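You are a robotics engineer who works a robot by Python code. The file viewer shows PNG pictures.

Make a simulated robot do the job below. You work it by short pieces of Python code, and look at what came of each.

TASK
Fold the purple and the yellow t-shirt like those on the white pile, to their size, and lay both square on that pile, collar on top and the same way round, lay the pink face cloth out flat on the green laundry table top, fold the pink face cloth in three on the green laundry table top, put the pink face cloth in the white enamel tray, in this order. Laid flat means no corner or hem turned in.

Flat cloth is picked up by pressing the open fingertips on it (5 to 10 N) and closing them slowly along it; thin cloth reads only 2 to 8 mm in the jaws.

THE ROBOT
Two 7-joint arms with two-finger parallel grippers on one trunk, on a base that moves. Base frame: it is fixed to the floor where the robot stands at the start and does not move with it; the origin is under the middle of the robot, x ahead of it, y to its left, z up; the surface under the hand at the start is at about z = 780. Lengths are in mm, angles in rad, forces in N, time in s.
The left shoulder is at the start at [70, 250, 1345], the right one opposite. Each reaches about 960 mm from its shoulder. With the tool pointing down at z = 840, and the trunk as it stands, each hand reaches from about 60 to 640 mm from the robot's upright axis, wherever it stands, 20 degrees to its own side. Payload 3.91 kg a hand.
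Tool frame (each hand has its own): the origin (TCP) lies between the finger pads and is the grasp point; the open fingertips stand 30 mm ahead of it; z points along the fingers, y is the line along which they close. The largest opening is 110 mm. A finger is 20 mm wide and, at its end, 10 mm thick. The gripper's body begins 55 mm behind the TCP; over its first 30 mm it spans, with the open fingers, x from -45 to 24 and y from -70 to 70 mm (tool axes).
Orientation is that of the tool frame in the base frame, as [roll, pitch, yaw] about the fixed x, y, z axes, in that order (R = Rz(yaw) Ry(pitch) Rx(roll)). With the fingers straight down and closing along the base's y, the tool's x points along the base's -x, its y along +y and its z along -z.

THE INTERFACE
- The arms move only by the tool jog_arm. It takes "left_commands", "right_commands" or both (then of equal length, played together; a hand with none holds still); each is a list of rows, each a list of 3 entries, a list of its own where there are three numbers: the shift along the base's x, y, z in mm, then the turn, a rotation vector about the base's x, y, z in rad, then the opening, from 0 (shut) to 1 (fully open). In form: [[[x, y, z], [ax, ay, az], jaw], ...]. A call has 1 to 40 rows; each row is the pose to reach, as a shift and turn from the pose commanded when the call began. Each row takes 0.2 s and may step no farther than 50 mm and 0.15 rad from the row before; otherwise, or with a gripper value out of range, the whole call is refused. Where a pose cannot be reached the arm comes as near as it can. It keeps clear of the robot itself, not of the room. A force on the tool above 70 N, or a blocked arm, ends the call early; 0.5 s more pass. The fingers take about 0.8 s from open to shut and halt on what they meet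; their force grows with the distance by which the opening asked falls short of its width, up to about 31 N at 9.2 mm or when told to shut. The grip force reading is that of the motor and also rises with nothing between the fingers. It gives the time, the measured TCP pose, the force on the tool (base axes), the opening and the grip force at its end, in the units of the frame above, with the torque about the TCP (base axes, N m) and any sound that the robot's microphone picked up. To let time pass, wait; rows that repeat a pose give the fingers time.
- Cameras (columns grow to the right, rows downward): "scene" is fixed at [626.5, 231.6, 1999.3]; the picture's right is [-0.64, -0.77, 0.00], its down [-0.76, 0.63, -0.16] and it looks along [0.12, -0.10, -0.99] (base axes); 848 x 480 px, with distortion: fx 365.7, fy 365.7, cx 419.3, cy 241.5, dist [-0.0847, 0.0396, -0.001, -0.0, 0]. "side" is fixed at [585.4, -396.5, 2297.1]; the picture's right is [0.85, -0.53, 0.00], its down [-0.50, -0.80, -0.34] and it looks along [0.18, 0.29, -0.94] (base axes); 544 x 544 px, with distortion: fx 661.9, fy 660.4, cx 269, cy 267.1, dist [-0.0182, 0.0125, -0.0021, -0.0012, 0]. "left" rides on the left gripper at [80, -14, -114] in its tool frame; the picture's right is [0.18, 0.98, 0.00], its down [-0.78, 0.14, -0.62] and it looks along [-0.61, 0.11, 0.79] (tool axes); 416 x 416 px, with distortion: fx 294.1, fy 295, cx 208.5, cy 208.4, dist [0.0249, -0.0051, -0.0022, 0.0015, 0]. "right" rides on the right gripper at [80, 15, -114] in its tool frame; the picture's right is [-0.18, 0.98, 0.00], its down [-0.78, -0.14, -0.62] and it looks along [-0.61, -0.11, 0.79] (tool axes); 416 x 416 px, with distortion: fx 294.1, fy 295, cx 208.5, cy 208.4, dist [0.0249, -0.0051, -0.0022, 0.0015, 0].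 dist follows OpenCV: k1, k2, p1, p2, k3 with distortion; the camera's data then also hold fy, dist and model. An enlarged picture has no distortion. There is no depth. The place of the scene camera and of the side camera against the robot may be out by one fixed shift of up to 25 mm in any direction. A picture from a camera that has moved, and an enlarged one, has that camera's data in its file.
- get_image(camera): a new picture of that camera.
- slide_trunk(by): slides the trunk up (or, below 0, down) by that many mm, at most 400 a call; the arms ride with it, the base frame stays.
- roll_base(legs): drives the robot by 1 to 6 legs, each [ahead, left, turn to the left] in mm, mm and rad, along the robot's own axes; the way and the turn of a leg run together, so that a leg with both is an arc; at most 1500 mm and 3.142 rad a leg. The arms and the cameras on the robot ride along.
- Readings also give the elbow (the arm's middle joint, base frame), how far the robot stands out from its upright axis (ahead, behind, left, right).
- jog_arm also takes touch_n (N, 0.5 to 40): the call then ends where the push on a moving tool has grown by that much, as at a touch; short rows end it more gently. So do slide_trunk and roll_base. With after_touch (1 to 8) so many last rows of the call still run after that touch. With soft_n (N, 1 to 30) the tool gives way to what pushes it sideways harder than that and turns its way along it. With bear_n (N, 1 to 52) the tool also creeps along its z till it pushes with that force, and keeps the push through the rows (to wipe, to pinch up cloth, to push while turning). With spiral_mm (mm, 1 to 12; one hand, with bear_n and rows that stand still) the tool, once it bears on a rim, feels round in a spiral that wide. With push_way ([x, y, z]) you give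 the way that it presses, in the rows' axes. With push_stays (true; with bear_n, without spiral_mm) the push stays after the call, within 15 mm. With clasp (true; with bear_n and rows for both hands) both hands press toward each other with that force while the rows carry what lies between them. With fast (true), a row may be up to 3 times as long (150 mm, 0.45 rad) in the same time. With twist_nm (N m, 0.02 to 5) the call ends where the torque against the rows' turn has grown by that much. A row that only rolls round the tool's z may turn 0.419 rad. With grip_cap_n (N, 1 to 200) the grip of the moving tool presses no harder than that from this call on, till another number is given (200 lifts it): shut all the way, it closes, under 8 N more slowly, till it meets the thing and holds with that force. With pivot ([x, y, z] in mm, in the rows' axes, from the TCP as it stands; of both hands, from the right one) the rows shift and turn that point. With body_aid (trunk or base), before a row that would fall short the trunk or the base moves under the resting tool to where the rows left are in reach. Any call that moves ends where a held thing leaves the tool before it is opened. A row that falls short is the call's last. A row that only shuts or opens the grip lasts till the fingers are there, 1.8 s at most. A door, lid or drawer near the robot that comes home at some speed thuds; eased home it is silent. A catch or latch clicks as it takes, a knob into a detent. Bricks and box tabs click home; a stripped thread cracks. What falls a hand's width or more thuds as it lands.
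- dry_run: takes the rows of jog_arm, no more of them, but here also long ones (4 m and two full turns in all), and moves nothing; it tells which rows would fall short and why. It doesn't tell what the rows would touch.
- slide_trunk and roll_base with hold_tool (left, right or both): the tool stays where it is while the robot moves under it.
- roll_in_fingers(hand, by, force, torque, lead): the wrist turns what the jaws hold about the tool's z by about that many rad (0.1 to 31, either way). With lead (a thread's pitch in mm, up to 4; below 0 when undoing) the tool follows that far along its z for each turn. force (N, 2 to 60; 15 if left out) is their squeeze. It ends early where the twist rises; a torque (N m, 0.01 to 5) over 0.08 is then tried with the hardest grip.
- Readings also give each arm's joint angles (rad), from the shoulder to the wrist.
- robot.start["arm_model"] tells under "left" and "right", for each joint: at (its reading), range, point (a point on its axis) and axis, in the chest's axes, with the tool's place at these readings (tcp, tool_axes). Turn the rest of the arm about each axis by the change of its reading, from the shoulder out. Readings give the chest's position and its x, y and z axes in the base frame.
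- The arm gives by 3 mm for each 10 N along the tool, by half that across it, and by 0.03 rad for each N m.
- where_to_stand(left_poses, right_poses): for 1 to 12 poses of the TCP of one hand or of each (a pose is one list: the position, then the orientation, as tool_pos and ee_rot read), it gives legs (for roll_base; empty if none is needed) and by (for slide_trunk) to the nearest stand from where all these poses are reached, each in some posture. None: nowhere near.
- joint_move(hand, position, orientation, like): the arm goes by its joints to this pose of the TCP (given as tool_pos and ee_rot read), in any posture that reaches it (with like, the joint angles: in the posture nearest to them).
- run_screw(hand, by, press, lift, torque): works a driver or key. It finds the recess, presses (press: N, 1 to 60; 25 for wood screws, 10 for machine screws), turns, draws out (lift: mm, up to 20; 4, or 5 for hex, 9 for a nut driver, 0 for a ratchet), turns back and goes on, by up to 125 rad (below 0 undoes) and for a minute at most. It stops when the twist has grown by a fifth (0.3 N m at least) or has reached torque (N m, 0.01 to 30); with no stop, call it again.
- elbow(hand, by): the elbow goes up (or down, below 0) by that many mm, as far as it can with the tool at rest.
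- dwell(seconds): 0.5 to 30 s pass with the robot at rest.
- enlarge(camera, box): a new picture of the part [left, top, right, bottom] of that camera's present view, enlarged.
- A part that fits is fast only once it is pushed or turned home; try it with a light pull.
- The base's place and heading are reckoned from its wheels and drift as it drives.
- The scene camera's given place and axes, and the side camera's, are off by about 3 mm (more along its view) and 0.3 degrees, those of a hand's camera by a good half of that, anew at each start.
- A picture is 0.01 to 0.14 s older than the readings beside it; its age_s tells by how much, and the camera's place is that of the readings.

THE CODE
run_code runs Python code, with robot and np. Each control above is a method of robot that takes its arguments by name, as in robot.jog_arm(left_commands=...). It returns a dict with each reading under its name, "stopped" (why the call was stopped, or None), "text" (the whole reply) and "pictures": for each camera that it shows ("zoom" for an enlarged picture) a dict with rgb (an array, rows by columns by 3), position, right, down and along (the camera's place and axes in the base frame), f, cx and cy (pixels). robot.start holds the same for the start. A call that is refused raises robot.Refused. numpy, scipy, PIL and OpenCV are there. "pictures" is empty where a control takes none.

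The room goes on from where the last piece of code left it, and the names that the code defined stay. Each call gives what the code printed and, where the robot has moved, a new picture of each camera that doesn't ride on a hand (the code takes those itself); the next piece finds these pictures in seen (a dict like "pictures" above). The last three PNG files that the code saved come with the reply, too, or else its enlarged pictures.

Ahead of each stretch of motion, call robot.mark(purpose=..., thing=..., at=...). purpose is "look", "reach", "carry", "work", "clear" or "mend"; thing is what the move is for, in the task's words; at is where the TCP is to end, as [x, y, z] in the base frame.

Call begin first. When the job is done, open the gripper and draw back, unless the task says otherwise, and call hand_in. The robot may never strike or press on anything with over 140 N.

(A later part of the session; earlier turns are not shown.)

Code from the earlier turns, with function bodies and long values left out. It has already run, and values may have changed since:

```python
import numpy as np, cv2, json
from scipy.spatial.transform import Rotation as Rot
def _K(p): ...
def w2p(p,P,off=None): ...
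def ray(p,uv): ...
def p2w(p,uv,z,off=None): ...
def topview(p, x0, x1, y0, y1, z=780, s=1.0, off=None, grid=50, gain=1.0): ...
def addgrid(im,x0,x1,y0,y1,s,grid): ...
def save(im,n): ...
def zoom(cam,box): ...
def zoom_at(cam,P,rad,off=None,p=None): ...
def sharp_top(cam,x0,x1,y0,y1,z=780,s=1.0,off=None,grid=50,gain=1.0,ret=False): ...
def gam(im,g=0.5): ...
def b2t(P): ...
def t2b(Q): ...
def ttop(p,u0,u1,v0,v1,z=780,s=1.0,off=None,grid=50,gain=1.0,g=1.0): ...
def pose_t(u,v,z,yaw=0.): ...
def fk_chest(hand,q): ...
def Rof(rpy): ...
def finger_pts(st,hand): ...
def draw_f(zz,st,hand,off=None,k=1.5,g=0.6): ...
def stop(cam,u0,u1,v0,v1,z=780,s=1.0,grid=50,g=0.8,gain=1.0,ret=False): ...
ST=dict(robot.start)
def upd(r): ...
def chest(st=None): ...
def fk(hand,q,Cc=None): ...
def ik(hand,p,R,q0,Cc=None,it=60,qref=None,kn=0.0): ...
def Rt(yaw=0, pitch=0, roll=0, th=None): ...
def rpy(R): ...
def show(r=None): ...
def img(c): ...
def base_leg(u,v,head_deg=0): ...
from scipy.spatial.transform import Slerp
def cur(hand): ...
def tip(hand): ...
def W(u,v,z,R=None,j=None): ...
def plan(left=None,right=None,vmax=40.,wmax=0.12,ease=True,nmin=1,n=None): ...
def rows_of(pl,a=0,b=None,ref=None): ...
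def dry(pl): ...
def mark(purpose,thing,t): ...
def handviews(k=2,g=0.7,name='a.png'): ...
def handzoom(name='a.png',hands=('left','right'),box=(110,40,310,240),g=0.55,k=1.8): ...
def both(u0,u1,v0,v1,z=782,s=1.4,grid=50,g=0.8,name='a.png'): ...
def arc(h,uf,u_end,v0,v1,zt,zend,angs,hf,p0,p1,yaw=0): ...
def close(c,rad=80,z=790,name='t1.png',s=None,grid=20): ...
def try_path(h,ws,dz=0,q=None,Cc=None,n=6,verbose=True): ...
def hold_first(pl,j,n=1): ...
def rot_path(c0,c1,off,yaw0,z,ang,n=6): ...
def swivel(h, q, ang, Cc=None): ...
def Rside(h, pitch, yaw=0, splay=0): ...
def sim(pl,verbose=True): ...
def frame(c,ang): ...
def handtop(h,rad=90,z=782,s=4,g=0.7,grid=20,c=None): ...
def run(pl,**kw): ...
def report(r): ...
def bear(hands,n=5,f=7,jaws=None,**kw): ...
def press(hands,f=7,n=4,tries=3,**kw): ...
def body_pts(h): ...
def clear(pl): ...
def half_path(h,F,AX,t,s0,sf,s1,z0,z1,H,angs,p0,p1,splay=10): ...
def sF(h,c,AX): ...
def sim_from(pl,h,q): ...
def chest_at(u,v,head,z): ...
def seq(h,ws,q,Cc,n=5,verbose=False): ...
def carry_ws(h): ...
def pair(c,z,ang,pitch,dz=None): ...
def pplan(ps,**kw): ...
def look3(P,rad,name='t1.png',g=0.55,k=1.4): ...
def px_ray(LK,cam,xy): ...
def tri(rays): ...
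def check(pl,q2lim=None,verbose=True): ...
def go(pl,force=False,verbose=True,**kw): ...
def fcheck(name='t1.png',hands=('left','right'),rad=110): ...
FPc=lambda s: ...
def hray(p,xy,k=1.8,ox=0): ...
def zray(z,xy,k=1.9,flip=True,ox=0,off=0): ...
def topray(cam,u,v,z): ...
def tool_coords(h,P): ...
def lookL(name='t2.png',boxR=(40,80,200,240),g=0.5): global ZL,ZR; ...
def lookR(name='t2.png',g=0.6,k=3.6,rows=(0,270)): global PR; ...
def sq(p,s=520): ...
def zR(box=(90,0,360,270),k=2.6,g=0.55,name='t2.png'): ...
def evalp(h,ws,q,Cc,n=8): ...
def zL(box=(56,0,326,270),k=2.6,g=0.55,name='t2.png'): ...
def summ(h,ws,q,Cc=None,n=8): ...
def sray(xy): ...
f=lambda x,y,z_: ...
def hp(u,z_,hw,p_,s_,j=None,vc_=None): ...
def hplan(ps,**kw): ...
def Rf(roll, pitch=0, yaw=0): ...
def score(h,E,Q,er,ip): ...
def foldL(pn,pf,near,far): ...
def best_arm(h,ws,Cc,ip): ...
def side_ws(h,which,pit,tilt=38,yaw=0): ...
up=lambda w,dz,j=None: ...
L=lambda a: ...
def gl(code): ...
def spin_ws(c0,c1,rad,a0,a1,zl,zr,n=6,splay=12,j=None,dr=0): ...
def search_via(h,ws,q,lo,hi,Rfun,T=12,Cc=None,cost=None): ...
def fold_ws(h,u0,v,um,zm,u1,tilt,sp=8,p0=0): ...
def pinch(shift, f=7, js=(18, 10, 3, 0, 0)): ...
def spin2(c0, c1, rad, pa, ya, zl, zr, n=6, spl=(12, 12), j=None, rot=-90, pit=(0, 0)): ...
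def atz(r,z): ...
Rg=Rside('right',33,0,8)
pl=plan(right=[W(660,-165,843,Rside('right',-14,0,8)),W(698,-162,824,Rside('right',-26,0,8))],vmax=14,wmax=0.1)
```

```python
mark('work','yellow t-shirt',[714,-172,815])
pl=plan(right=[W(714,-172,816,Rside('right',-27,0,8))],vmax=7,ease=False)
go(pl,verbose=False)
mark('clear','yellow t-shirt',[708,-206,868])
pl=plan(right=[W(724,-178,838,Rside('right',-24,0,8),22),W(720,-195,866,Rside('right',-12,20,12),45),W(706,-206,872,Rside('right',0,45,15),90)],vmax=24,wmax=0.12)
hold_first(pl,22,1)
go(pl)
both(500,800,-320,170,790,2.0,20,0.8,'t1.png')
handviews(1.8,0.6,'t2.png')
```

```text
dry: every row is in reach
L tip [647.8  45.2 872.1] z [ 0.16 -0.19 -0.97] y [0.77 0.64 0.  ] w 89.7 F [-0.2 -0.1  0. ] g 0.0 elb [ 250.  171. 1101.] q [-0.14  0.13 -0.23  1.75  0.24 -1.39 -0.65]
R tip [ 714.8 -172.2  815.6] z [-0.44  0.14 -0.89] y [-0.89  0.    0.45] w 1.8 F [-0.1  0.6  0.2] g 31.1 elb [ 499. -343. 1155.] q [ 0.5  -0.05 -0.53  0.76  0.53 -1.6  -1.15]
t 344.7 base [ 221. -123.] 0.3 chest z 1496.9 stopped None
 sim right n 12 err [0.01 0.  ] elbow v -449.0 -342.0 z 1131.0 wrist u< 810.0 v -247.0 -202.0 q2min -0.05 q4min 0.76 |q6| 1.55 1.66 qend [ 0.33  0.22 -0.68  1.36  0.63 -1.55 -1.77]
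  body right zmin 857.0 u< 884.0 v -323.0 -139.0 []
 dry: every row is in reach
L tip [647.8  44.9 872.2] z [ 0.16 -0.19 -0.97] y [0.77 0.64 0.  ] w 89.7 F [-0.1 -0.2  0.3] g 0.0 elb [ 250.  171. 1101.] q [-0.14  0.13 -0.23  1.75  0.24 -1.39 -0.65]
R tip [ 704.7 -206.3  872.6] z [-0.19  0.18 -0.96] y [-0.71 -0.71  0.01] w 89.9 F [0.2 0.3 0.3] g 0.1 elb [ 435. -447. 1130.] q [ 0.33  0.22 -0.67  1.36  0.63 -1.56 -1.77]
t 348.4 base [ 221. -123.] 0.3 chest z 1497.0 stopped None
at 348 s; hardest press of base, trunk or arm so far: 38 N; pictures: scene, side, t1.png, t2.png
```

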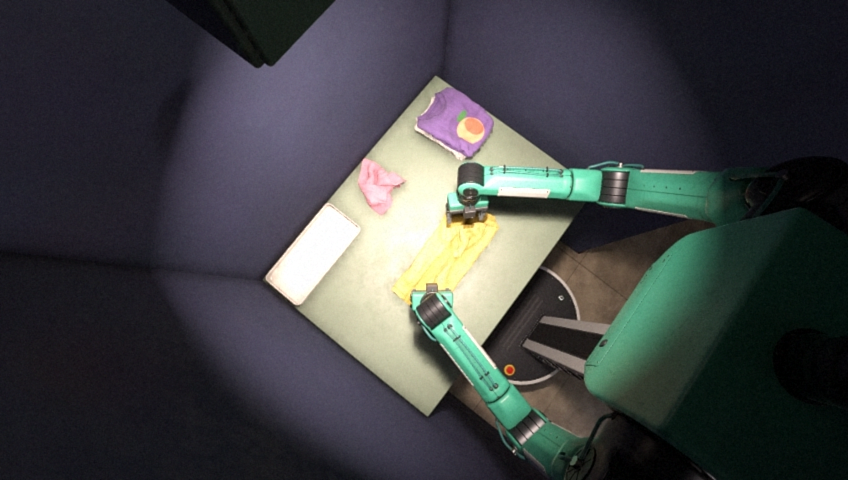

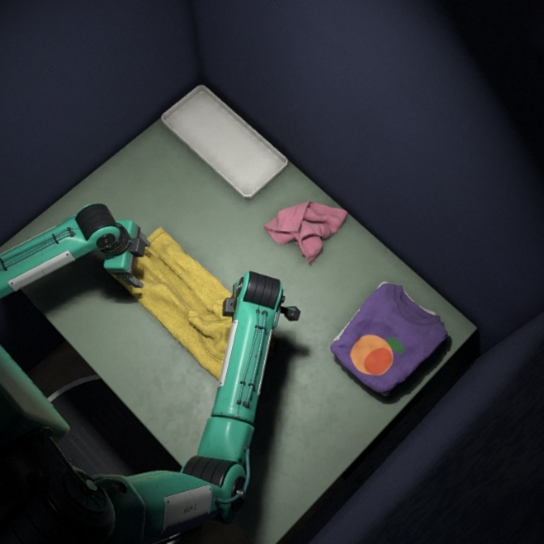

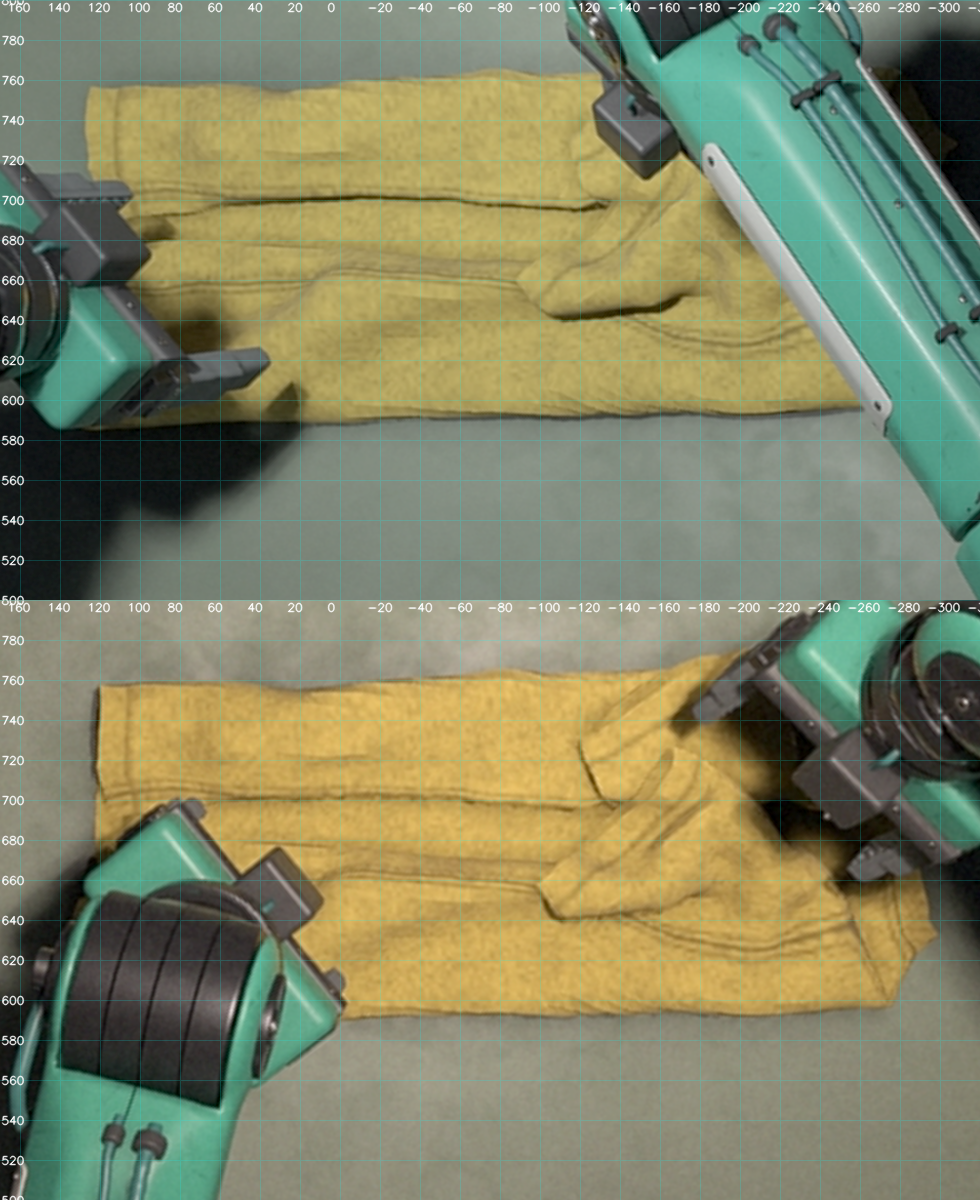

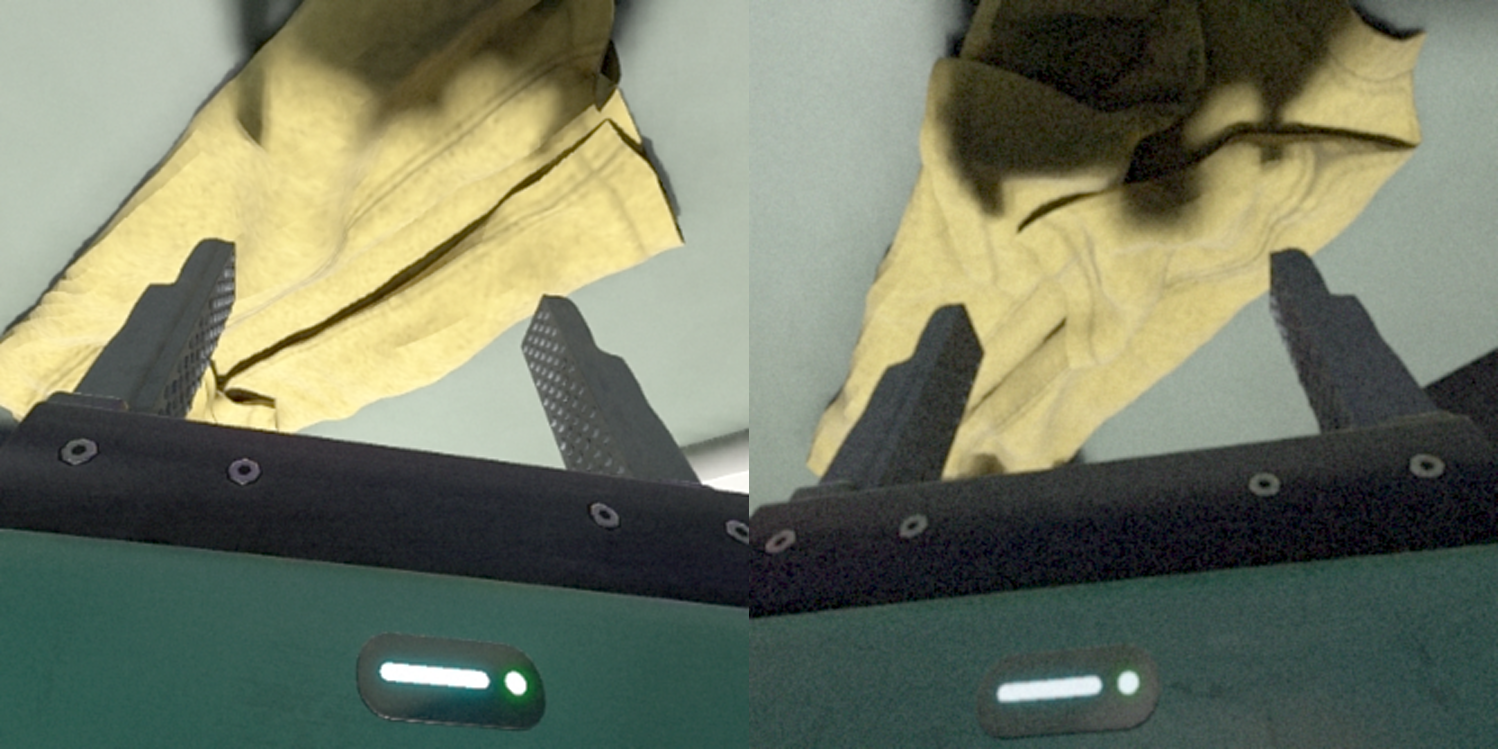

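```python
Cc=chest()
qL=np.array(ST['left_joint angles']); qR=np.array(ST['right_joint angles'])
for sw in (0,15,25):
  for c1,spl,ya in (((676,-100),(10,10),(40,45)),((676,-100),(14,15),(40,45)),((690,-100),(8,8),(40,55))):
    print('swivel',sw,c1,spl,ya)
    A,B=spin2((676,-82),c1,128,14,ya,792,788,6,spl,rot=-91)
    summ('left',A,swivel('left',qL,sw*0.6),Cc,3)
    q_=swivel('right',qR,sw); summ('right',B,q_,Cc,3)
  print('elbow z', b2t(fk('right',q_,Cc)[2][3]).round(), b2t(fk('left',swivel('left',qL,sw*0.6),Cc)[2][3]).round())
```

```text
swivel 0 (676, -100) (10, 10) (40, 45)
l err 0.0 elb v 87.0 183.0 end elb [ 533.   87. 1184.] wr [ 830.  -47. 1009.] |q6| 1.21 1.34 q2 -0.07 q4max 1.67 [ 0.63 -0.07 -0.7   0.56  0.55 -1.21 -2.08]
r err 0.0 elb v -440.0 -313.0 end elb [ 206. -313. 1111.] wr [ 524. -155. 1005.] |q6| 1.17 1.48 q2 -0.14 q4max 1.53 [-0.26 -0.14 -0.42  1.51 -0.18 -1.17 -0.34]
swivel 0 (676, -100) (14, 15) (40, 45)
l err 0.0 elb v 79.0 190.0 end elb [ 547.   79. 1197.] wr [ 842.  -38. 1005.] |q6| 1.18 1.32 q2 -0.09 q4max 1.67 [ 0.67 -0.09 -0.68  0.45  0.63 -1.2  -2.16]
r err 0.0 elb v -439.0 -309.0 end elb [ 188. -309. 1116.] wr [ 510. -168. 1001.] |q6| 1.06 1.49 q2 -0.15 q4max 1.55 [-0.31 -0.15 -0.37  1.54 -0.15 -1.06 -0.41]
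swivel 0 (690, -100) (8, 8) (40, 55)
l err 0.0 elb v 75.0 178.0 end elb [ 543.   75. 1194.] wr [ 838.  -52. 1010.] |q6| 1.16 1.35 q2 -0.1 q4max 1.67 [ 0.66 -0.1  -0.69  0.48  0.52 -1.16 -2.09]
r err 0.0 elb v -441.0 -328.0 end elb [ 236. -328. 1104.] wr [ 547. -154. 1006.] |q6| 1.23 1.48 q2 -0.1 q4max 1.49 [-0.18 -0.1  -0.47  1.47 -0.11 -1.23 -0.46]
elbow z [ 435. -447. 1131.] [ 250.  170. 1101.]
swivel 15 (676, -100) (10, 10) (40, 45)
l err 0.0 elb v 94.0 209.0 end elb [ 538.   94. 1188.] wr [ 830.  -47. 1009.] |q6| 1.19 1.31 q2 -0.05 q4max 1.67 [ 0.65 -0.05 -0.81  0.56  0.65 -1.19 -2.05]
r err 0.0 elb v -480.0 -381.0 end elb [ 246. -381. 1100.] wr [ 524. -155. 1005.] |q6| 1.19 1.38 q2 0.04 q4max 1.53 [-0.15  0.04 -0.66  1.51 -0.04 -1.19 -0.1 ]
swivel 15 (676, -100) (14, 15) (40, 45)
l err 0.0 elb v 84.0 217.0 end elb [ 551.   84. 1200.] wr [ 842.  -38. 1005.] |q6| 1.15 1.29 q2 -0.07 q4max 1.67 [ 0.69 -0.07 -0.79  0.45  0.73 -1.19 -2.14]
r err 0.0 elb v -486.0 -381.0 end elb [ 225. -381. 1103.] wr [ 510. -168. 1001.] |q6| 1.09 1.38 q2 0.04 q4max 1.55 [-0.21  0.04 -0.61  1.54 -0.05 -1.09 -0.15]
swivel 15 (690, -100) (8, 8) (40, 55)
l err 0.0 elb v 81.0 205.0 end elb [ 548.   81. 1197.] wr [ 838.  -52. 1010.] |q6| 1.15 1.32 q2 -0.08 q4max 1.67 [ 0.68 -0.08 -0.8   0.48  0.62 -1.15 -2.06]
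r err 0.0 elb v -479.0 -390.0 end elb [ 278. -390. 1098.] wr [ 547. -154. 1006.] |q6| 1.24 1.38 q2 0.07 q4max 1.49 [-0.07  0.07 -0.71  1.47  0.04 -1.24 -0.23]
elbow z [ 470. -487. 1157.] [ 262.  212. 1107.]
swivel 25 (676, -100) (10, 10) (40, 45)
l err 0.0 elb v 99.0 231.0 end elb [ 542.   99. 1191.] wr [ 830.  -47. 1009.] |q6| 1.18 1.29 q2 -0.03 q4max 1.67 [ 0.66 -0.03 -0.88  0.56  0.71 -1.18 -2.03]
r err 0.0 elb v -504.0 -420.0 end elb [ 283. -420. 1100.] wr [ 524. -155. 1005.] |q6| 1.15 1.3 q2 0.15 q4max 1.53 [-0.06  0.15 -0.83  1.51  0.05 -1.19  0.07]
swivel 25 (676, -100) (14, 15) (40, 45)
l err 0.0 elb v 88.0 235.0 end elb [ 554.   88. 1202.] wr [ 842.  -38. 1005.] |q6| 1.13 1.26 q2 -0.06 q4max 1.67 [ 0.7  -0.06 -0.86  0.45  0.79 -1.18 -2.12]
r err 0.0 elb v -512.0 -423.0 end elb [ 260. -423. 1101.] wr [ 510. -168. 1001.] |q6| 1.07 1.3 q2 0.15 q4max 1.55 [-0.12  0.15 -0.78  1.54  0.02 -1.09  0.03]
swivel 25 (690, -100) (8, 8) (40, 55)
l err 0.0 elb v 85.0 230.0 end elb [ 551.   85. 1200.] wr [ 838.  -52. 1010.] |q6| 1.14 1.3 q2 -0.07 q4max 1.67 [ 0.69 -0.07 -0.87  0.48  0.69 -1.14 -2.05]
r err 0.0 elb v -500.0 -425.0 end elb [ 314. -425. 1101.] wr [ 547. -154. 1006.] |q6| 1.18 1.3 q2 0.16 q4max 1.49 [ 0.02  0.16 -0.88  1.47  0.14 -1.23 -0.08]
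elbow z [ 496. -506. 1179.] [ 274.  239. 1114.]
at 348 s; hardest press of base, trunk or arm so far: 38 N; pictures: none, as the robot has not moved
```

```python
def ik_to(h,w,q,Cc0,Cc1,n=8):
    # follow a base move with the tool held
    p,R,_,_=fk(h,q,Cc0)
    for s in np.linspace(0,1,n+1)[1:]:
        Rr=Slerp([0,1],Rot.from_matrix([Cc0[0],Cc1[0]]))(s).as_matrix(); c=Cc0[1]+(Cc1[1]-Cc0[1])*s
        q=ik(h,p,R,q,(Rr,c))[0]
    return q
C0=chest()
for bu,bv,hd in ((300,-100,-12),(290,-90,-20),(320,-100,-15)):
  C1=chest_at(bu,bv,hd,1497)
  for sw in (0,12):
    print('== base',bu,bv,hd,'swivel R',sw)
    ql=ik_to('left',None,qL,C0,C1); qr=swivel('right',ik_to('right',None,qR,C0,C1),sw,C1)
    A,B=spin2((676,-82),(676,-100),128,14,(40,45),792,788,6,(12,12),rot=-91)
    ql=summ('left',A,ql,C1,3); qr=summ('right',B,qr,C1,3)
    Fh=frame((676,-100),0)
    for h,t,q in (('left',56,ql),('right',-56,qr)):
        ws=[up(A[-1] if h=='left' else B[-1],70),W(*Fh(190,t),850,Rside(h,0,0,10)),W(*Fh(190,t),788,Rside(h,0,0,10))]+half_path(h,Fh,0,t,190,0,-140,788,815,150,(30,60,90,120,150,180),0,45)
        summ(h,ws,q,C1,3)
```

```text
== base 300 -100 -12 swivel R 0
l err 0.0 elb v 183.0 250.0 end elb [ 568.  183. 1129.] wr [ 836.  -42. 1007.] |q6| 1.12 1.33 q2 0.11 q4max 1.9 [ 0.31  0.23 -0.68  1.16  0.6  -1.33 -1.8 ]
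r err 0.0 elb v -428.0 -278.0 end elb [ 189. -278. 1126.] wr [ 518. -161. 1003.] |q6| 1.1 1.52 q2 -0.1 q4max 1.6 [-0.4  -0.1  -0.52  1.59 -0.19 -1.1  -0.48]
l err 0.0 elb v 162.0 281.0 end elb [ 192.  229. 1182.] wr [383.  -6. 968.] |q6| 0.53 1.5 q2 0.14 q4max 2.13 [-0.7   0.14 -0.54  1.66 -1.27 -0.53 -0.01]
r err 0.0 elb v -402.0 -271.0 end elb [ 107. -356. 1156.] wr [ 383. -194.  968.] |q6| 0.36 1.41 q2 -0.26 q4max 2.01 [-0.58  0.14 -0.63  1.63 -0.83 -0.36 -0.67]
== base 300 -100 -12 swivel R 12
l err 0.0 elb v 183.0 250.0 end elb [ 568.  183. 1129.] wr [ 836.  -42. 1007.] |q6| 1.12 1.33 q2 0.11 q4max 1.9 [ 0.31  0.23 -0.68  1.16  0.6  -1.33 -1.8 ]
r err 0.0 elb v -463.0 -338.0 end elb [ 212. -338. 1111.] wr [ 518. -161. 1003.] |q6| 1.13 1.44 q2 0.04 q4max 1.6 [-0.3   0.04 -0.7   1.59 -0.11 -1.13 -0.27]
l err 0.0 elb v 162.0 281.0 end elb [ 192.  229. 1182.] wr [383.  -6. 968.] |q6| 0.53 1.5 q2 0.14 q4max 2.13 [-0.7   0.14 -0.54  1.66 -1.27 -0.53 -0.01]
r err 0.0 elb v -461.0 -308.0 end elb [ 151. -427. 1139.] wr [ 383. -194.  968.] |q6| 0.55 1.38 q2 -0.22 q4max 2.01 [-0.42  0.3  -0.89  1.63 -0.93 -0.55 -0.32]
== base 290 -90 -20 swivel R 0
l err 0.0 elb v 198.0 267.0 end elb [ 583.  198. 1130.] wr [ 836.  -42. 1007.] |q6| 1.08 1.31 q2 0.1 q4max 1.93 [ 0.24  0.33 -0.61  1.24  0.64 -1.31 -1.74]
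r err 0.0 elb v -401.0 -262.0 end elb [ 180. -262. 1116.] wr [ 518. -161. 1003.] |q6| 1.13 1.52 q2 -0.09 q4max 1.54 [-0.33 -0.09 -0.6   1.53 -0.16 -1.13 -0.53]
l err 0.0 elb v 178.0 294.0 end elb [ 217.  243. 1187.] wr [383.  -6. 968.] |q6| 0.59 1.47 q2 0.11 q4max 2.16 [-0.72  0.11 -0.5   1.67 -1.32 -0.59  0.09]
r err 1671.3 elb v -741.0 -255.0 end elb [ 148. -527. 1162.] wr [  21. -702.  861.] |q6| 0.17 1.99 q2 -0.38 q4max 1.75 [ 2.95  2.55  2.28  0.05  1.57 -1.28 -2.98]
== base 290 -90 -20 swivel R 12
l err 0.0 elb v 198.0 267.0 end elb [ 583.  198. 1130.] wr [ 836.  -42. 1007.] |q6| 1.08 1.31 q2 0.1 q4max 1.93 [ 0.24  0.33 -0.61  1.24  0.64 -1.31 -1.74]
r err 0.0 elb v -434.0 -321.0 end elb [ 200. -321. 1104.] wr [ 518. -161. 1003.] |q6| 1.15 1.45 q2 0.04 q4max 1.54 [-0.22  0.04 -0.79  1.53 -0.06 -1.15 -0.33]
l err 0.0 elb v 178.0 294.0 end elb [ 217.  243. 1187.] wr [383.  -6. 968.] |q6| 0.59 1.47 q2 0.11 q4max 2.16 [-0.72  0.11 -0.5   1.67 -1.32 -0.59  0.09]
r err 1495.7 elb v -694.0 -284.0 end elb [ 492. -648. 1638.] wr [ 682. -938. 1768.] |q6| 0.34 1.99 q2 -0.38 q4max 1.75 [-1.13  2.55  1.33  0.05  2.84 -1.99 -2.98]
== base 320 -100 -15 swivel R 0
l err 0.0 elb v 199.0 263.0 end elb [ 581.  199. 1125.] wr [ 836.  -42. 1007.] |q6| 1.08 1.33 q2 0.11 q4max 1.95 [ 0.24  0.29 -0.67  1.26  0.6  -1.33 -1.74]
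r err 0.0 elb v -427.0 -273.0 end elb [ 189. -273. 1129.] wr [ 518. -161. 1003.] |q6| 1.09 1.53 q2 -0.09 q4max 1.61 [-0.43 -0.09 -0.55  1.6  -0.2  -1.09 -0.5 ]
l err 0.0 elb v 176.0 288.0 end elb [ 215.  236. 1194.] wr [383.  -6. 968.] |q6| 0.56 1.49 q2 0.14 q4max 2.17 [-0.75  0.14 -0.54  1.66 -1.38 -0.56  0.11]
r err 0.0 elb v -398.0 -266.0 end elb [ 107. -350. 1160.] wr [ 383. -194.  968.] |q6| 0.34 1.41 q2 -0.27 q4max 2.02 [-0.6   0.16 -0.65  1.63 -0.84 -0.34 -0.69]
== base 320 -100 -15 swivel R 12
l err 0.0 elb v 199.0 263.0 end elb [ 581.  199. 1125.] wr [ 836.  -42. 1007.] |q6| 1.08 1.33 q2 0.11 q4max 1.95 [ 0.24  0.29 -0.67  1.26  0.6  -1.33 -1.74]
r err 0.0 elb v -463.0 -334.0 end elb [ 210. -334. 1114.] wr [ 518. -161. 1003.] |q6| 1.12 1.45 q2 0.05 q4max 1.61 [-0.33  0.05 -0.73  1.6  -0.12 -1.12 -0.29]
l err 0.0 elb v 176.0 288.0 end elb [ 215.  236. 1194.] wr [383.  -6. 968.] |q6| 0.56 1.49 q2 0.14 q4max 2.17 [-0.75  0.14 -0.54  1.66 -1.38 -0.56  0.11]
r err 0.0 elb v -457.0 -312.0 end elb [ 149. -422. 1143.] wr [ 383. -194.  968.] |q6| 0.54 1.39 q2 -0.23 q4max 2.02 [-0.43  0.31 -0.92  1.63 -0.95 -0.54 -0.33]
at 348 s; hardest press of base, trunk or arm so far: 38 N; pictures: none, as the robot has not moved
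```

```python
for (bu,bv,hd),c1,ax in (((320,-125,0),(676,-125),0),((320,-100,-6),(676,-135),-5),((300,-125,0),(660,-125),0)):
  C1=chest_at(bu,bv,hd,1497)
  for sw in (12,22):
    print('== base',bu,bv,hd,'swivel R',sw)
    ql=ik_to('left',None,qL,C0,C1); qr=swivel('right',ik_to('right',None,qR,C0,C1),sw,C1)
    A,B=spin2((676,-82),c1,128,14,(40,45),792,788,6,(12,12),rot=-91+ax)
    ql=summ('left',A,ql,C1,3); qr=summ('right',B,qr,C1,3)
    Fh=frame(c1,ax)
    for h,t,q in (('left',56,ql),('right',-56,qr)):
        ws=[up(A[-1] if h=='left' else B[-1],70),W(*Fh(190,t),850,Rside(h,0,ax,10)),W(*Fh(190,t),788,Rside(h,0,ax,10))]
        q=summ(h,ws,q,C1,3)
        summ(h,half_path(h,Fh,ax,t,190,0,-140,788,815,150,(30,60,90,120,150,180),0,45),q,C1,3)
```

```text
== base 320 -125 0 swivel R 12
l err 0.0 elb v 138.0 211.0 end elb [ 554.  138. 1133.] wr [ 836.  -67. 1007.] |q6| 1.16 1.33 q2 0.06 q4max 1.86 [ 0.39  0.06 -0.8   1.02  0.54 -1.33 -1.87]
r err 0.0 elb v -506.0 -382.0 end elb [ 231. -382. 1130.] wr [ 518. -186. 1003.] |q6| 1.07 1.41 q2 0.05 q4max 1.7 [-0.45  0.05 -0.56  1.68 -0.16 -1.07 -0.2 ]
l err 0.0 elb v 118.0 161.0 end elb [ 551.  118. 1131.] wr [ 866.  -31. 1005.] |q6| 1.2 1.52 q2 0.0 q4max 1.27 [ 0.37  0.   -0.54  0.94  0.37 -1.2  -1.17]
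l err 0.0 elb v 133.0 239.0 end elb [ 168.  194. 1170.] wr [383. -31. 968.] |q6| 0.5 1.37 q2 0.04 q4max 2.08 [-0.63  0.2  -0.66  1.65 -1.18 -0.5  -0.16]
r err 0.0 elb v -406.0 -377.0 end elb [ 557. -377. 1134.] wr [ 866. -219. 1005.] |q6| 1.13 1.4 q2 0.04 q4max 1.9 [ 0.39  0.04 -0.61  0.95  0.43 -1.19 -1.14]
r err 0.0 elb v -506.0 -394.0 end elb [ 189. -467. 1164.] wr [ 383. -219.  968.] |q6| 0.58 1.35 q2 0.09 q4max 2.09 [-0.58  0.27 -0.76  1.66 -1.15 -0.58 -0.09]
== base 320 -125 0 swivel R 22
l err 0.0 elb v 138.0 211.0 end elb [ 554.  138. 1133.] wr [ 836.  -67. 1007.] |q6| 1.16 1.33 q2 0.06 q4max 1.86 [ 0.39  0.06 -0.8   1.02  0.54 -1.33 -1.87]
r err 0.0 elb v -533.0 -430.0 end elb [ 266. -430. 1121.] wr [ 518. -186. 1003.] |q6| 1.09 1.33 q2 0.18 q4max 1.7 [-0.35  0.18 -0.72  1.68 -0.11 -1.09 -0.01]
l err 0.0 elb v 118.0 161.0 end elb [ 551.  118. 1131.] wr [ 866.  -31. 1005.] |q6| 1.2 1.52 q2 0.0 q4max 1.27 [ 0.37  0.   -0.54  0.94  0.37 -1.2  -1.17]
l err 0.0 elb v 133.0 239.0 end elb [ 168.  194. 1170.] wr [383. -31. 968.] |q6| 0.5 1.37 q2 0.04 q4max 2.08 [-0.63  0.2  -0.66  1.65 -1.18 -0.5  -0.16]
r err 0.0 elb v -447.0 -399.0 end elb [ 573. -399. 1143.] wr [ 866. -219. 1005.] |q6| 1.15 1.35 q2 0.1 q4max 1.9 [ 0.44  0.1  -0.78  0.95  0.56 -1.15 -1.06]
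r err 0.0 elb v -543.0 -421.0 end elb [ 249. -513. 1150.] wr [ 383. -219.  968.] |q6| 0.78 1.32 q2 0.16 q4max 2.09 [-0.41  0.4  -1.02  1.66 -1.09 -0.78  0.06]
== base 320 -100 -6 swivel R 12
l err 0.0 elb v 140.0 234.0 end elb [ 580.  140. 1133.] wr [ 841.  -92. 1007.] |q6| 1.13 1.33 q2 0.07 q4max 1.89 [ 0.39  0.07 -0.79  1.03  0.55 -1.33 -1.86]
r err 0.0 elb v -484.0 -351.0 end elb [ 209. -351. 1128.] wr [ 514. -182. 1003.] |q6| 1.08 1.43 q2 0.06 q4max 1.69 [-0.43  0.06 -0.57  1.68 -0.14 -1.08 -0.2 ]
l err 0.0 elb v 121.0 164.0 end elb [ 575.  121. 1131.] wr [ 873.  -58. 1005.] |q6| 1.2 1.51 q2 0.01 q4max 1.27 [ 0.37  0.01 -0.54  0.95  0.37 -1.2  -1.16]
l err 0.0 elb v 139.0 273.0 end elb [ 205.  234. 1168.] wr [392. -16. 968.] |q6| 0.52 1.37 q2 0.05 q4max 2.08 [-0.62  0.2  -0.68  1.65 -1.19 -0.52 -0.14]
r err 0.0 elb v -393.0 -352.0 end elb [ 535. -373. 1136.] wr [ 857. -245. 1005.] |q6| 1.13 1.4 q2 0.03 q4max 1.9 [ 0.41  0.03 -0.63  0.93  0.44 -1.18 -1.15]
r err 0.0 elb v -477.0 -389.0 end elb [ 158. -431. 1162.] wr [ 376. -203.  968.] |q6| 0.57 1.35 q2 0.08 q4max 2.09 [-0.57  0.29 -0.77  1.66 -1.13 -0.57 -0.1 ]
== base 320 -100 -6 swivel R 22
l err 0.0 elb v 140.0 234.0 end elb [ 580.  140. 1133.] wr [ 841.  -92. 1007.] |q6| 1.13 1.33 q2 0.07 q4max 1.89 [ 0.39  0.07 -0.79  1.03  0.55 -1.33 -1.86]
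r err 0.0 elb v -515.0 -403.0 end elb [ 240. -403. 1119.] wr [ 514. -182. 1003.] |q6| 1.1 1.35 q2 0.19 q4max 1.69 [-0.34  0.19 -0.74  1.68 -0.09 -1.1  -0.01]
l err 0.0 elb v 121.0 164.0 end elb [ 575.  121. 1131.] wr [ 873.  -58. 1005.] |q6| 1.2 1.51 q2 0.01 q4max 1.27 [ 0.37  0.01 -0.54  0.95  0.37 -1.2  -1.16]
l err 0.0 elb v 139.0 273.0 end elb [ 205.  234. 1168.] wr [392. -16. 968.] |q6| 0.52 1.37 q2 0.05 q4max 2.08 [-0.62  0.2  -0.68  1.65 -1.19 -0.52 -0.14]
r err 0.0 elb v -436.0 -396.0 end elb [ 549. -396. 1146.] wr [ 857. -245. 1005.] |q6| 1.14 1.35 q2 0.09 q4max 1.9 [ 0.46  0.09 -0.8   0.93  0.58 -1.14 -1.07]
r err 0.0 elb v -518.0 -417.0 end elb [ 214. -483. 1149.] wr [ 376. -203.  968.] |q6| 0.77 1.32 q2 0.15 q4max 2.09 [-0.4   0.41 -1.03  1.66 -1.07 -0.77  0.05]
== base 300 -125 0 swivel R 12
l err 0.0 elb v 135.0 207.0 end elb [ 537.  135. 1134.] wr [ 820.  -67. 1007.] |q6| 1.17 1.33 q2 0.05 q4max 1.83 [ 0.4   0.05 -0.79  1.    0.54 -1.33 -1.88]
r err 0.0 elb v -501.0 -383.0 end elb [ 215. -383. 1128.] wr [ 502. -186. 1003.] |q6| 1.07 1.42 q2 0.05 q4max 1.69 [-0.44  0.05 -0.56  1.68 -0.15 -1.07 -0.19]
l err 0.0 elb v 116.0 159.0 end elb [ 535.  116. 1133.] wr [ 850.  -31. 1005.] |q6| 1.2 1.52 q2 -0.0 q4max 1.26 [ 0.39 -0.   -0.54  0.93  0.37 -1.2  -1.18]
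l err 0.0 elb v 131.0 238.0 end elb [ 149.  192. 1169.] wr [367. -31. 968.] |q6| 0.49 1.37 q2 0.03 q4max 2.08 [-0.63  0.19 -0.65  1.65 -1.16 -0.49 -0.18]
r err 0.0 elb v -407.0 -376.0 end elb [ 541. -376. 1136.] wr [ 850. -219. 1005.] |q6| 1.13 1.4 q2 0.04 q4max 1.9 [ 0.4   0.04 -0.62  0.94  0.44 -1.18 -1.14]
r err 0.0 elb v -507.0 -394.0 end elb [ 173. -469. 1162.] wr [ 367. -219.  968.] |q6| 0.59 1.35 q2 0.08 q4max 2.09 [-0.57  0.28 -0.76  1.66 -1.14 -0.59 -0.09]
== base 300 -125 0 swivel R 22
l err 0.0 elb v 135.0 207.0 end elb [ 537.  135. 1134.] wr [ 820.  -67. 1007.] |q6| 1.17 1.33 q2 0.05 q4max 1.83 [ 0.4   0.05 -0.79  1.    0.54 -1.33 -1.88]
r err 0.0 elb v -529.0 -431.0 end elb [ 250. -431. 1119.] wr [ 502. -186. 1003.] |q6| 1.1 1.33 q2 0.18 q4max 1.69 [-0.34  0.18 -0.73  1.68 -0.1  -1.1  -0.  ]
l err 0.0 elb v 116.0 159.0 end elb [ 535.  116. 1133.] wr [ 850.  -31. 1005.] |q6| 1.2 1.52 q2 -0.0 q4max 1.26 [ 0.39 -0.   -0.54  0.93  0.37 -1.2  -1.18]
l err 0.0 elb v 131.0 238.0 end elb [ 149.  192. 1169.] wr [367. -31. 968.] |q6| 0.49 1.37 q2 0.03 q4max 2.08 [-0.63  0.19 -0.65  1.65 -1.16 -0.49 -0.18]
r err 0.0 elb v -448.0 -398.0 end elb [ 557. -398. 1145.] wr [ 850. -219. 1005.] |q6| 1.14 1.35 q2 0.1 q4max 1.9 [ 0.46  0.1  -0.79  0.94  0.57 -1.14 -1.06]
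r err 0.0 elb v -544.0 -420.0 end elb [ 233. -514. 1148.] wr [ 367. -219.  968.] |q6| 0.78 1.32 q2 0.16 q4max 2.09 [-0.4   0.41 -1.02  1.66 -1.08 -0.78  0.06]
at 348 s; hardest press of base, trunk or arm so far: 38 N; pictures: none, as the robot has not moved
```

```python
mark('reach','yellow t-shirt',[706,-206,800])
r=upd(robot.roll_base(legs=[base_leg(320,-108,-4)],hold_tool='both')); report(r); show()
A,B=spin2((676,-82),(676,-130),128,14,(40,45),792,788,6,(12,12),rot=-94)
summ('left',A,np.array(ST['left_joint angles']),chest(),3); summ('right',B,np.array(ST['right_joint angles']),chest(),3)
for sw in (8,12,16):
    q_=swivel('right',ST['right_joint angles'],sw); print(sw,(b2t(fk('right',q_,chest())[2][3])-b2t(fk('right',np.array(ST['right_joint angles']),chest())[2][3])).round()); summ('right',B,q_,chest(),3)
```

```text
L tip [646.8  44.1 872.7] z [ 0.15 -0.19 -0.97] y [ 0.77  0.64 -0.  ] w 89.7 F [-0.1 -0.2  0.3] g 0.1 elb [ 261.  198. 1128.] q [-0.43  0.15 -0.21  1.96  0.18 -1.31 -0.59]
R tip [ 703.6 -206.   873.3] z [-0.19  0.18 -0.97] y [-0.7  -0.71  0.01] w 89.9 F [-0.   0.3  0.1] g 0.1 elb [ 448. -467. 1117.] q [ 0.18  0.28 -0.75  1.6   0.58 -1.58 -1.7 ]
t 351.2 base [ 319. -113.] -3.9 chest z 1496.4 stopped None
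l err 0.0 elb v 138.0 223.0 end elb [ 568.  138. 1133.] wr [ 839.  -81. 1007.] |q6| 1.14 1.33 q2 0.07 q4max 1.88 [ 0.39  0.07 -0.79  1.02  0.55 -1.33 -1.87]
r err 0.0 elb v -460.0 -305.0 end elb [ 194. -305. 1141.] wr [ 516. -182. 1003.] |q6| 1.05 1.51 q2 -0.1 q4max 1.69 [-0.51 -0.1  -0.4   1.67 -0.21 -1.05 -0.41]
8 [ 23. -25.  13.]
r err 0.0 elb v -484.0 -348.0 end elb [ 209. -348. 1130.] wr [ 516. -182. 1003.] |q6| 1.07 1.45 q2 0.01 q4max 1.69 [-0.46  0.01 -0.52  1.67 -0.17 -1.07 -0.25]
12 [ 35. -37.  21.]
r err 0.0 elb v -496.0 -369.0 end elb [ 220. -369. 1125.] wr [ 516. -182. 1003.] |q6| 1.08 1.42 q2 0.06 q4max 1.69 [-0.42  0.06 -0.59  1.67 -0.15 -1.08 -0.18]
16 [ 47. -47.  29.]
r err 0.0 elb v -508.0 -390.0 end elb [ 232. -390. 1121.] wr [ 516. -182. 1003.] |q6| 1.09 1.39 q2 0.11 q4max 1.69 [-0.39  0.11 -0.65  1.67 -0.13 -1.09 -0.1 ]
at 351 s; hardest press of base, trunk or arm so far: 38 N; pictures: scene, side
```

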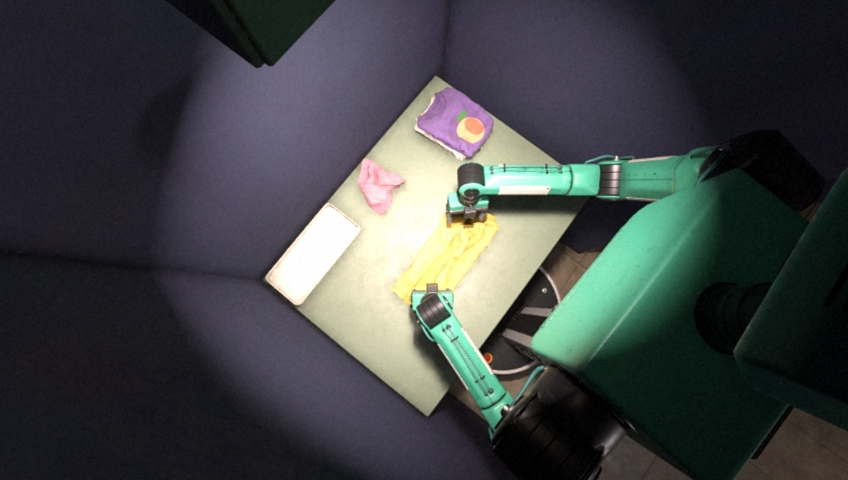

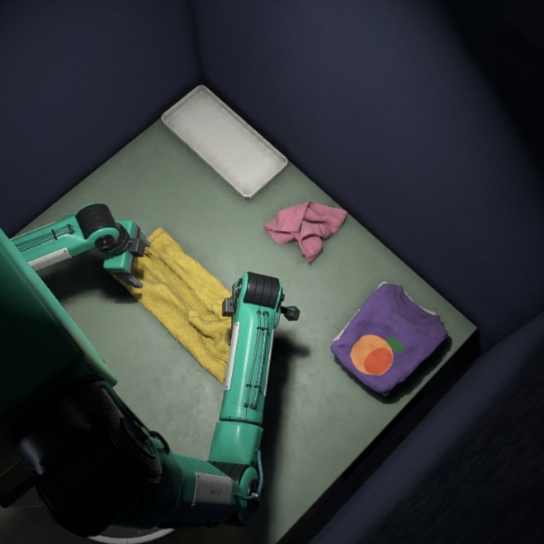

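```python
r=upd(robot.elbow(hand='right',by=22)); report(r); show()
pl=plan(left=[up(A[0],4)],right=[up(B[0],8)],vmax=20)
r=go(pl,verbose=False)
if r is not None:
    press(['left','right'],4); show()
zl,zr_=tip('left')[2],tip('right')[2]; print(zl,zr_)
A,B=spin2((676,-82),(676,-130),128,14,(40,45),zl,zr_,9,(12,12),rot=-94)
mark('work','yellow t-shirt',B[-1][0])
pl=plan(left=A[1:4],right=B[1:4],vmax=14,wmax=0.075)
go(pl,bear_n=4,push_way=[0,0,-1])
both(420,940,-400,170,785,1.4,50,0.8,'t1.png')
```

```text
L tip [647.9  44.  872.3] z [ 0.15 -0.19 -0.97] y [ 0.77  0.64 -0.  ] w 89.7 F [-0.1 -0.3  0. ] g 0.1 elb [ 261.  198. 1129.] q [-0.43  0.15 -0.21  1.96  0.18 -1.31 -0.59]
R tip [ 704.8 -206.3  872.3] z [-0.19  0.18 -0.97] y [-0.7  -0.71  0.01] w 89.9 F [-0.1  0.2 -0.1] g 0.0 elb [ 477. -499. 1134.] q [ 0.27  0.36 -0.91  1.59  0.7  -1.5  -1.6 ]
t 352.0 base [ 319. -113.] -3.9 chest z 1496.9 stopped None
 dry: every row is in reach
L tip [644.4  42.1 796.1] z [ 0.13 -0.16 -0.98] y [ 0.77  0.64 -0.  ] w 89.7 F [-0.4 -0.2  0.2] g 0.1 elb [ 278.  189. 1122.] q [-0.38  0.13 -0.23  1.73  0.15 -1.14 -0.59]
R tip [ 705.6 -205.5  796.3] z [-0.15  0.15 -0.98] y [-0.71 -0.71  0.  ] w 89.9 F [0.4 0.6 0.2] g 0.0 elb [ 476. -475. 1126.] q [ 0.26  0.3  -0.96  1.38  0.62 -1.32 -1.65]
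t 353.3 base [ 319. -113.] -3.9 chest z 1496.7 stopped None
L tip [644.7  42.6 787.5] z [ 0.14 -0.16 -0.98] y [0.77 0.64 0.  ] w 89.5 F [-1.3 -0.2  3.8] g 0.2 elb [ 280.  189. 1121.] q [-0.38  0.13 -0.24  1.7   0.15 -1.12 -0.6 ]
R tip [ 706.  -205.9  786.9] z [-0.15  0.15 -0.98] y [-0.71 -0.7  -0.  ] w 89.9 F [0.5 0.7 2.5] g 0.8 elb [ 477. -472. 1126.] q [ 0.26  0.29 -0.96  1.35  0.62 -1.29 -1.66]
t 357.0 base [ 319. -113.] -3.9 chest z 1496.7 stopped None
787.4655303380532 786.8780031435224
 sim left n 10 err [0. 0.] elbow v 192.0 226.0 z 1108.0 wrist u< 704.0 v 70.0 80.0 q2min 0.14 q4min 1.54 |q6| 1.13 1.22 qend [-0.11  0.25 -0.41  1.54  0.37 -1.22 -1.01]
 sim right n 10 err [0. 0.] elbow v -492.0 -474.0 z 1117.0 wrist u< 731.0 v -264.0 -241.0 q2min 0.3 q4min 1.36 |q6| 1.22 1.29 qend [ 0.    0.36 -0.82  1.57  0.45 -1.22 -1.15]
  arms min axis distance 295.0
  body left zmin 865.0 u< 787.0 v -22.0 155.0 []
  body right zmin 865.0 u< 796.0 v -351.0 -141.0 []
 dry: every row is in reach
L tip [714.   25.3 788. ] z [ 0.03 -0.2  -0.98] y [ 0.99  0.16 -0.  ] w 89.5 F [-1.3  0.4  3.6] g 0.1 elb [ 387.  228. 1108.] q [-0.11  0.26 -0.42  1.54  0.37 -1.22 -0.99]
R tip [ 638.7 -219.6  786.4] z [-0.04  0.2  -0.98] y [-0.97 -0.24 -0.01] w 90.2 F [1.1 1.1 4. ] g 0.3 elb [ 379. -493. 1118.] q [ 0.01  0.36 -0.83  1.56  0.44 -1.21 -1.15]
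t 359.6 base [ 319. -113.] -3.9 chest z 1496.6 stopped None
at 360 s; hardest press of base, trunk or arm so far: 38 N; pictures: scene, side, t1.png
```

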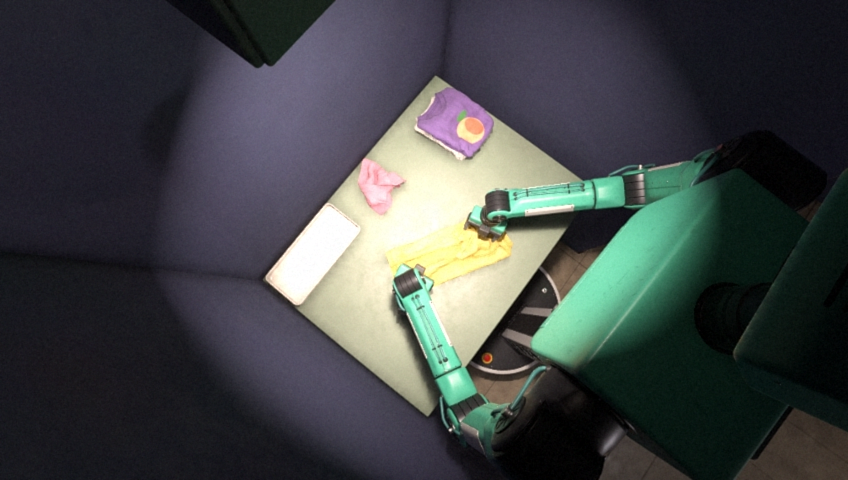

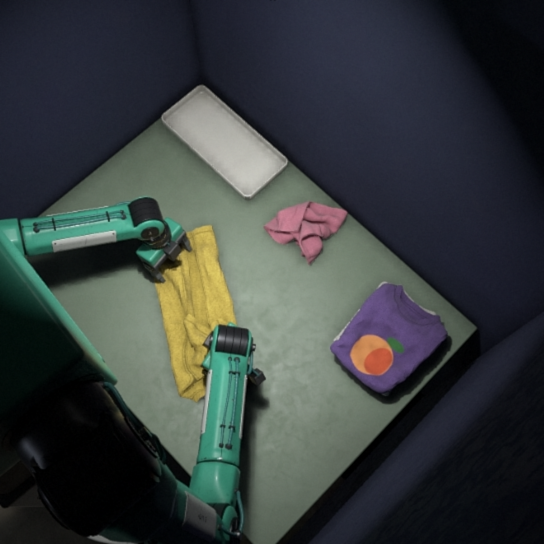

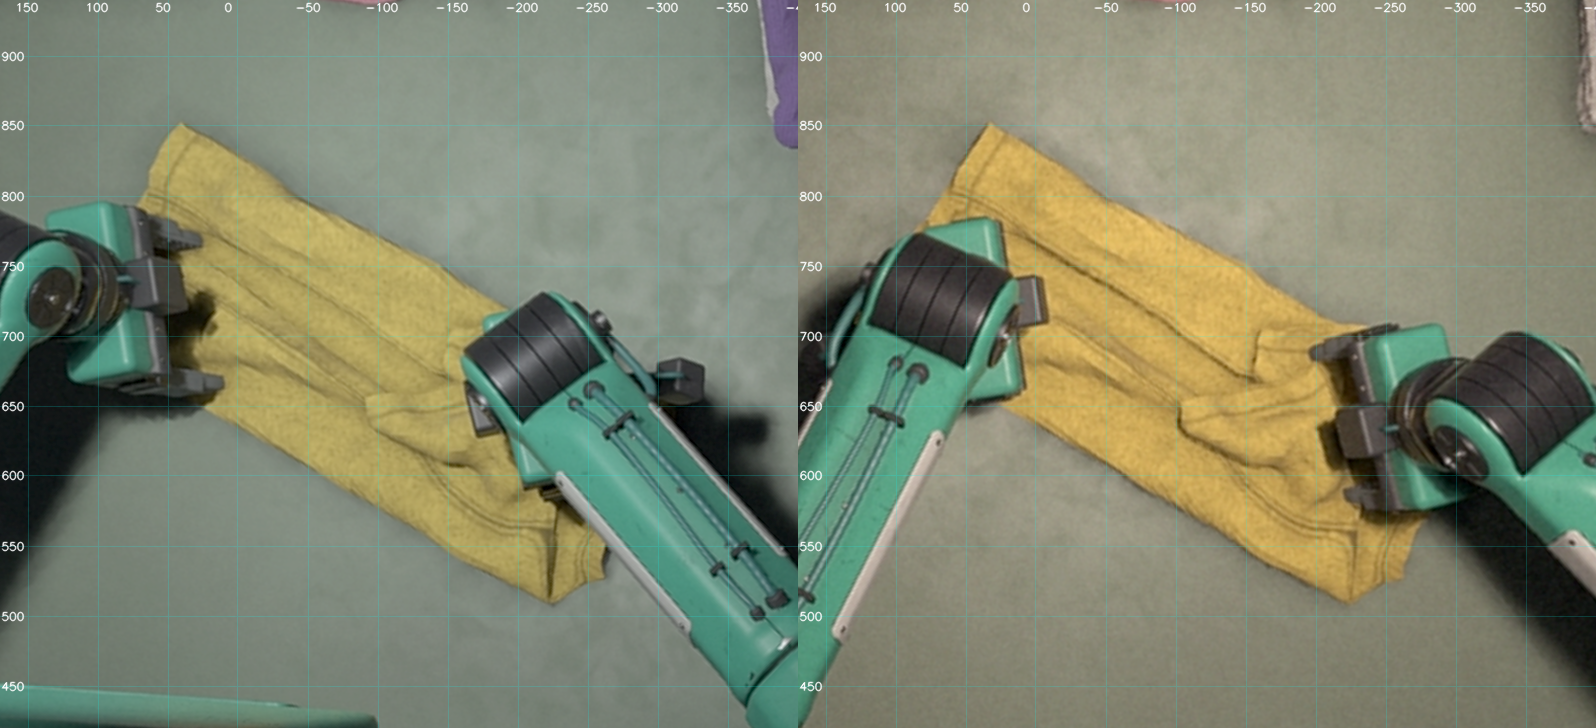

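```python
pl=plan(left=A[4:],right=B[4:],vmax=14,wmax=0.075)
go(pl,bear_n=4,push_way=[0,0,-1])
both(420,960,-400,120,785,1.5,50,0.8,'t1.png')
```

```text
sim left n 19 err [0. 0.] elbow v 141.0 229.0 z 1108.0 wrist u< 836.0 v -81.0 69.0 q2min 0.08 q4min 1.03 |q6| 1.22 1.32 qend [ 0.39  0.08 -0.81  1.03  0.56 -1.32 -1.86]
 sim right n 19 err [0.03 0.  ] elbow v -492.0 -363.0 z 1116.0 wrist u< 642.0 v -263.0 -182.0 q2min 0.05 q4min 1.57 |q6| 1.07 1.21 qend [-0.44  0.05 -0.57  1.67 -0.16 -1.07 -0.2 ]
  arms min axis distance 292.0
  body left zmin 866.0 u< 906.0 v -180.0 150.0 []
  body right zmin 864.0 u< 714.0 v -350.0 -82.0 []
 dry: every row is in reach
L tip [ 802.7 -110.   788.6] z [-0.17 -0.13 -0.98] y [ 0.58 -0.81  0.  ] w 89.7 F [0.1 0.8 2.6] g 0.1 elb [ 572.  142. 1133.] q [ 0.39  0.08 -0.82  1.03  0.57 -1.32 -1.86]
R tip [ 549.5 -153.2  786. ] z [ 0.15  0.14 -0.98] y [-0.65  0.76  0.  ] w 90.2 F [ 1.  -0.3  3.1] g 0.7 elb [ 217. -367. 1128.] q [-0.44  0.06 -0.58  1.67 -0.16 -1.07 -0.18]
t 363.8 base [ 319. -113.] -3.9 chest z 1496.6 stopped None
at 364 s; hardest press of base, trunk or arm so far: 38 N; pictures: scene, side, t1.png
```

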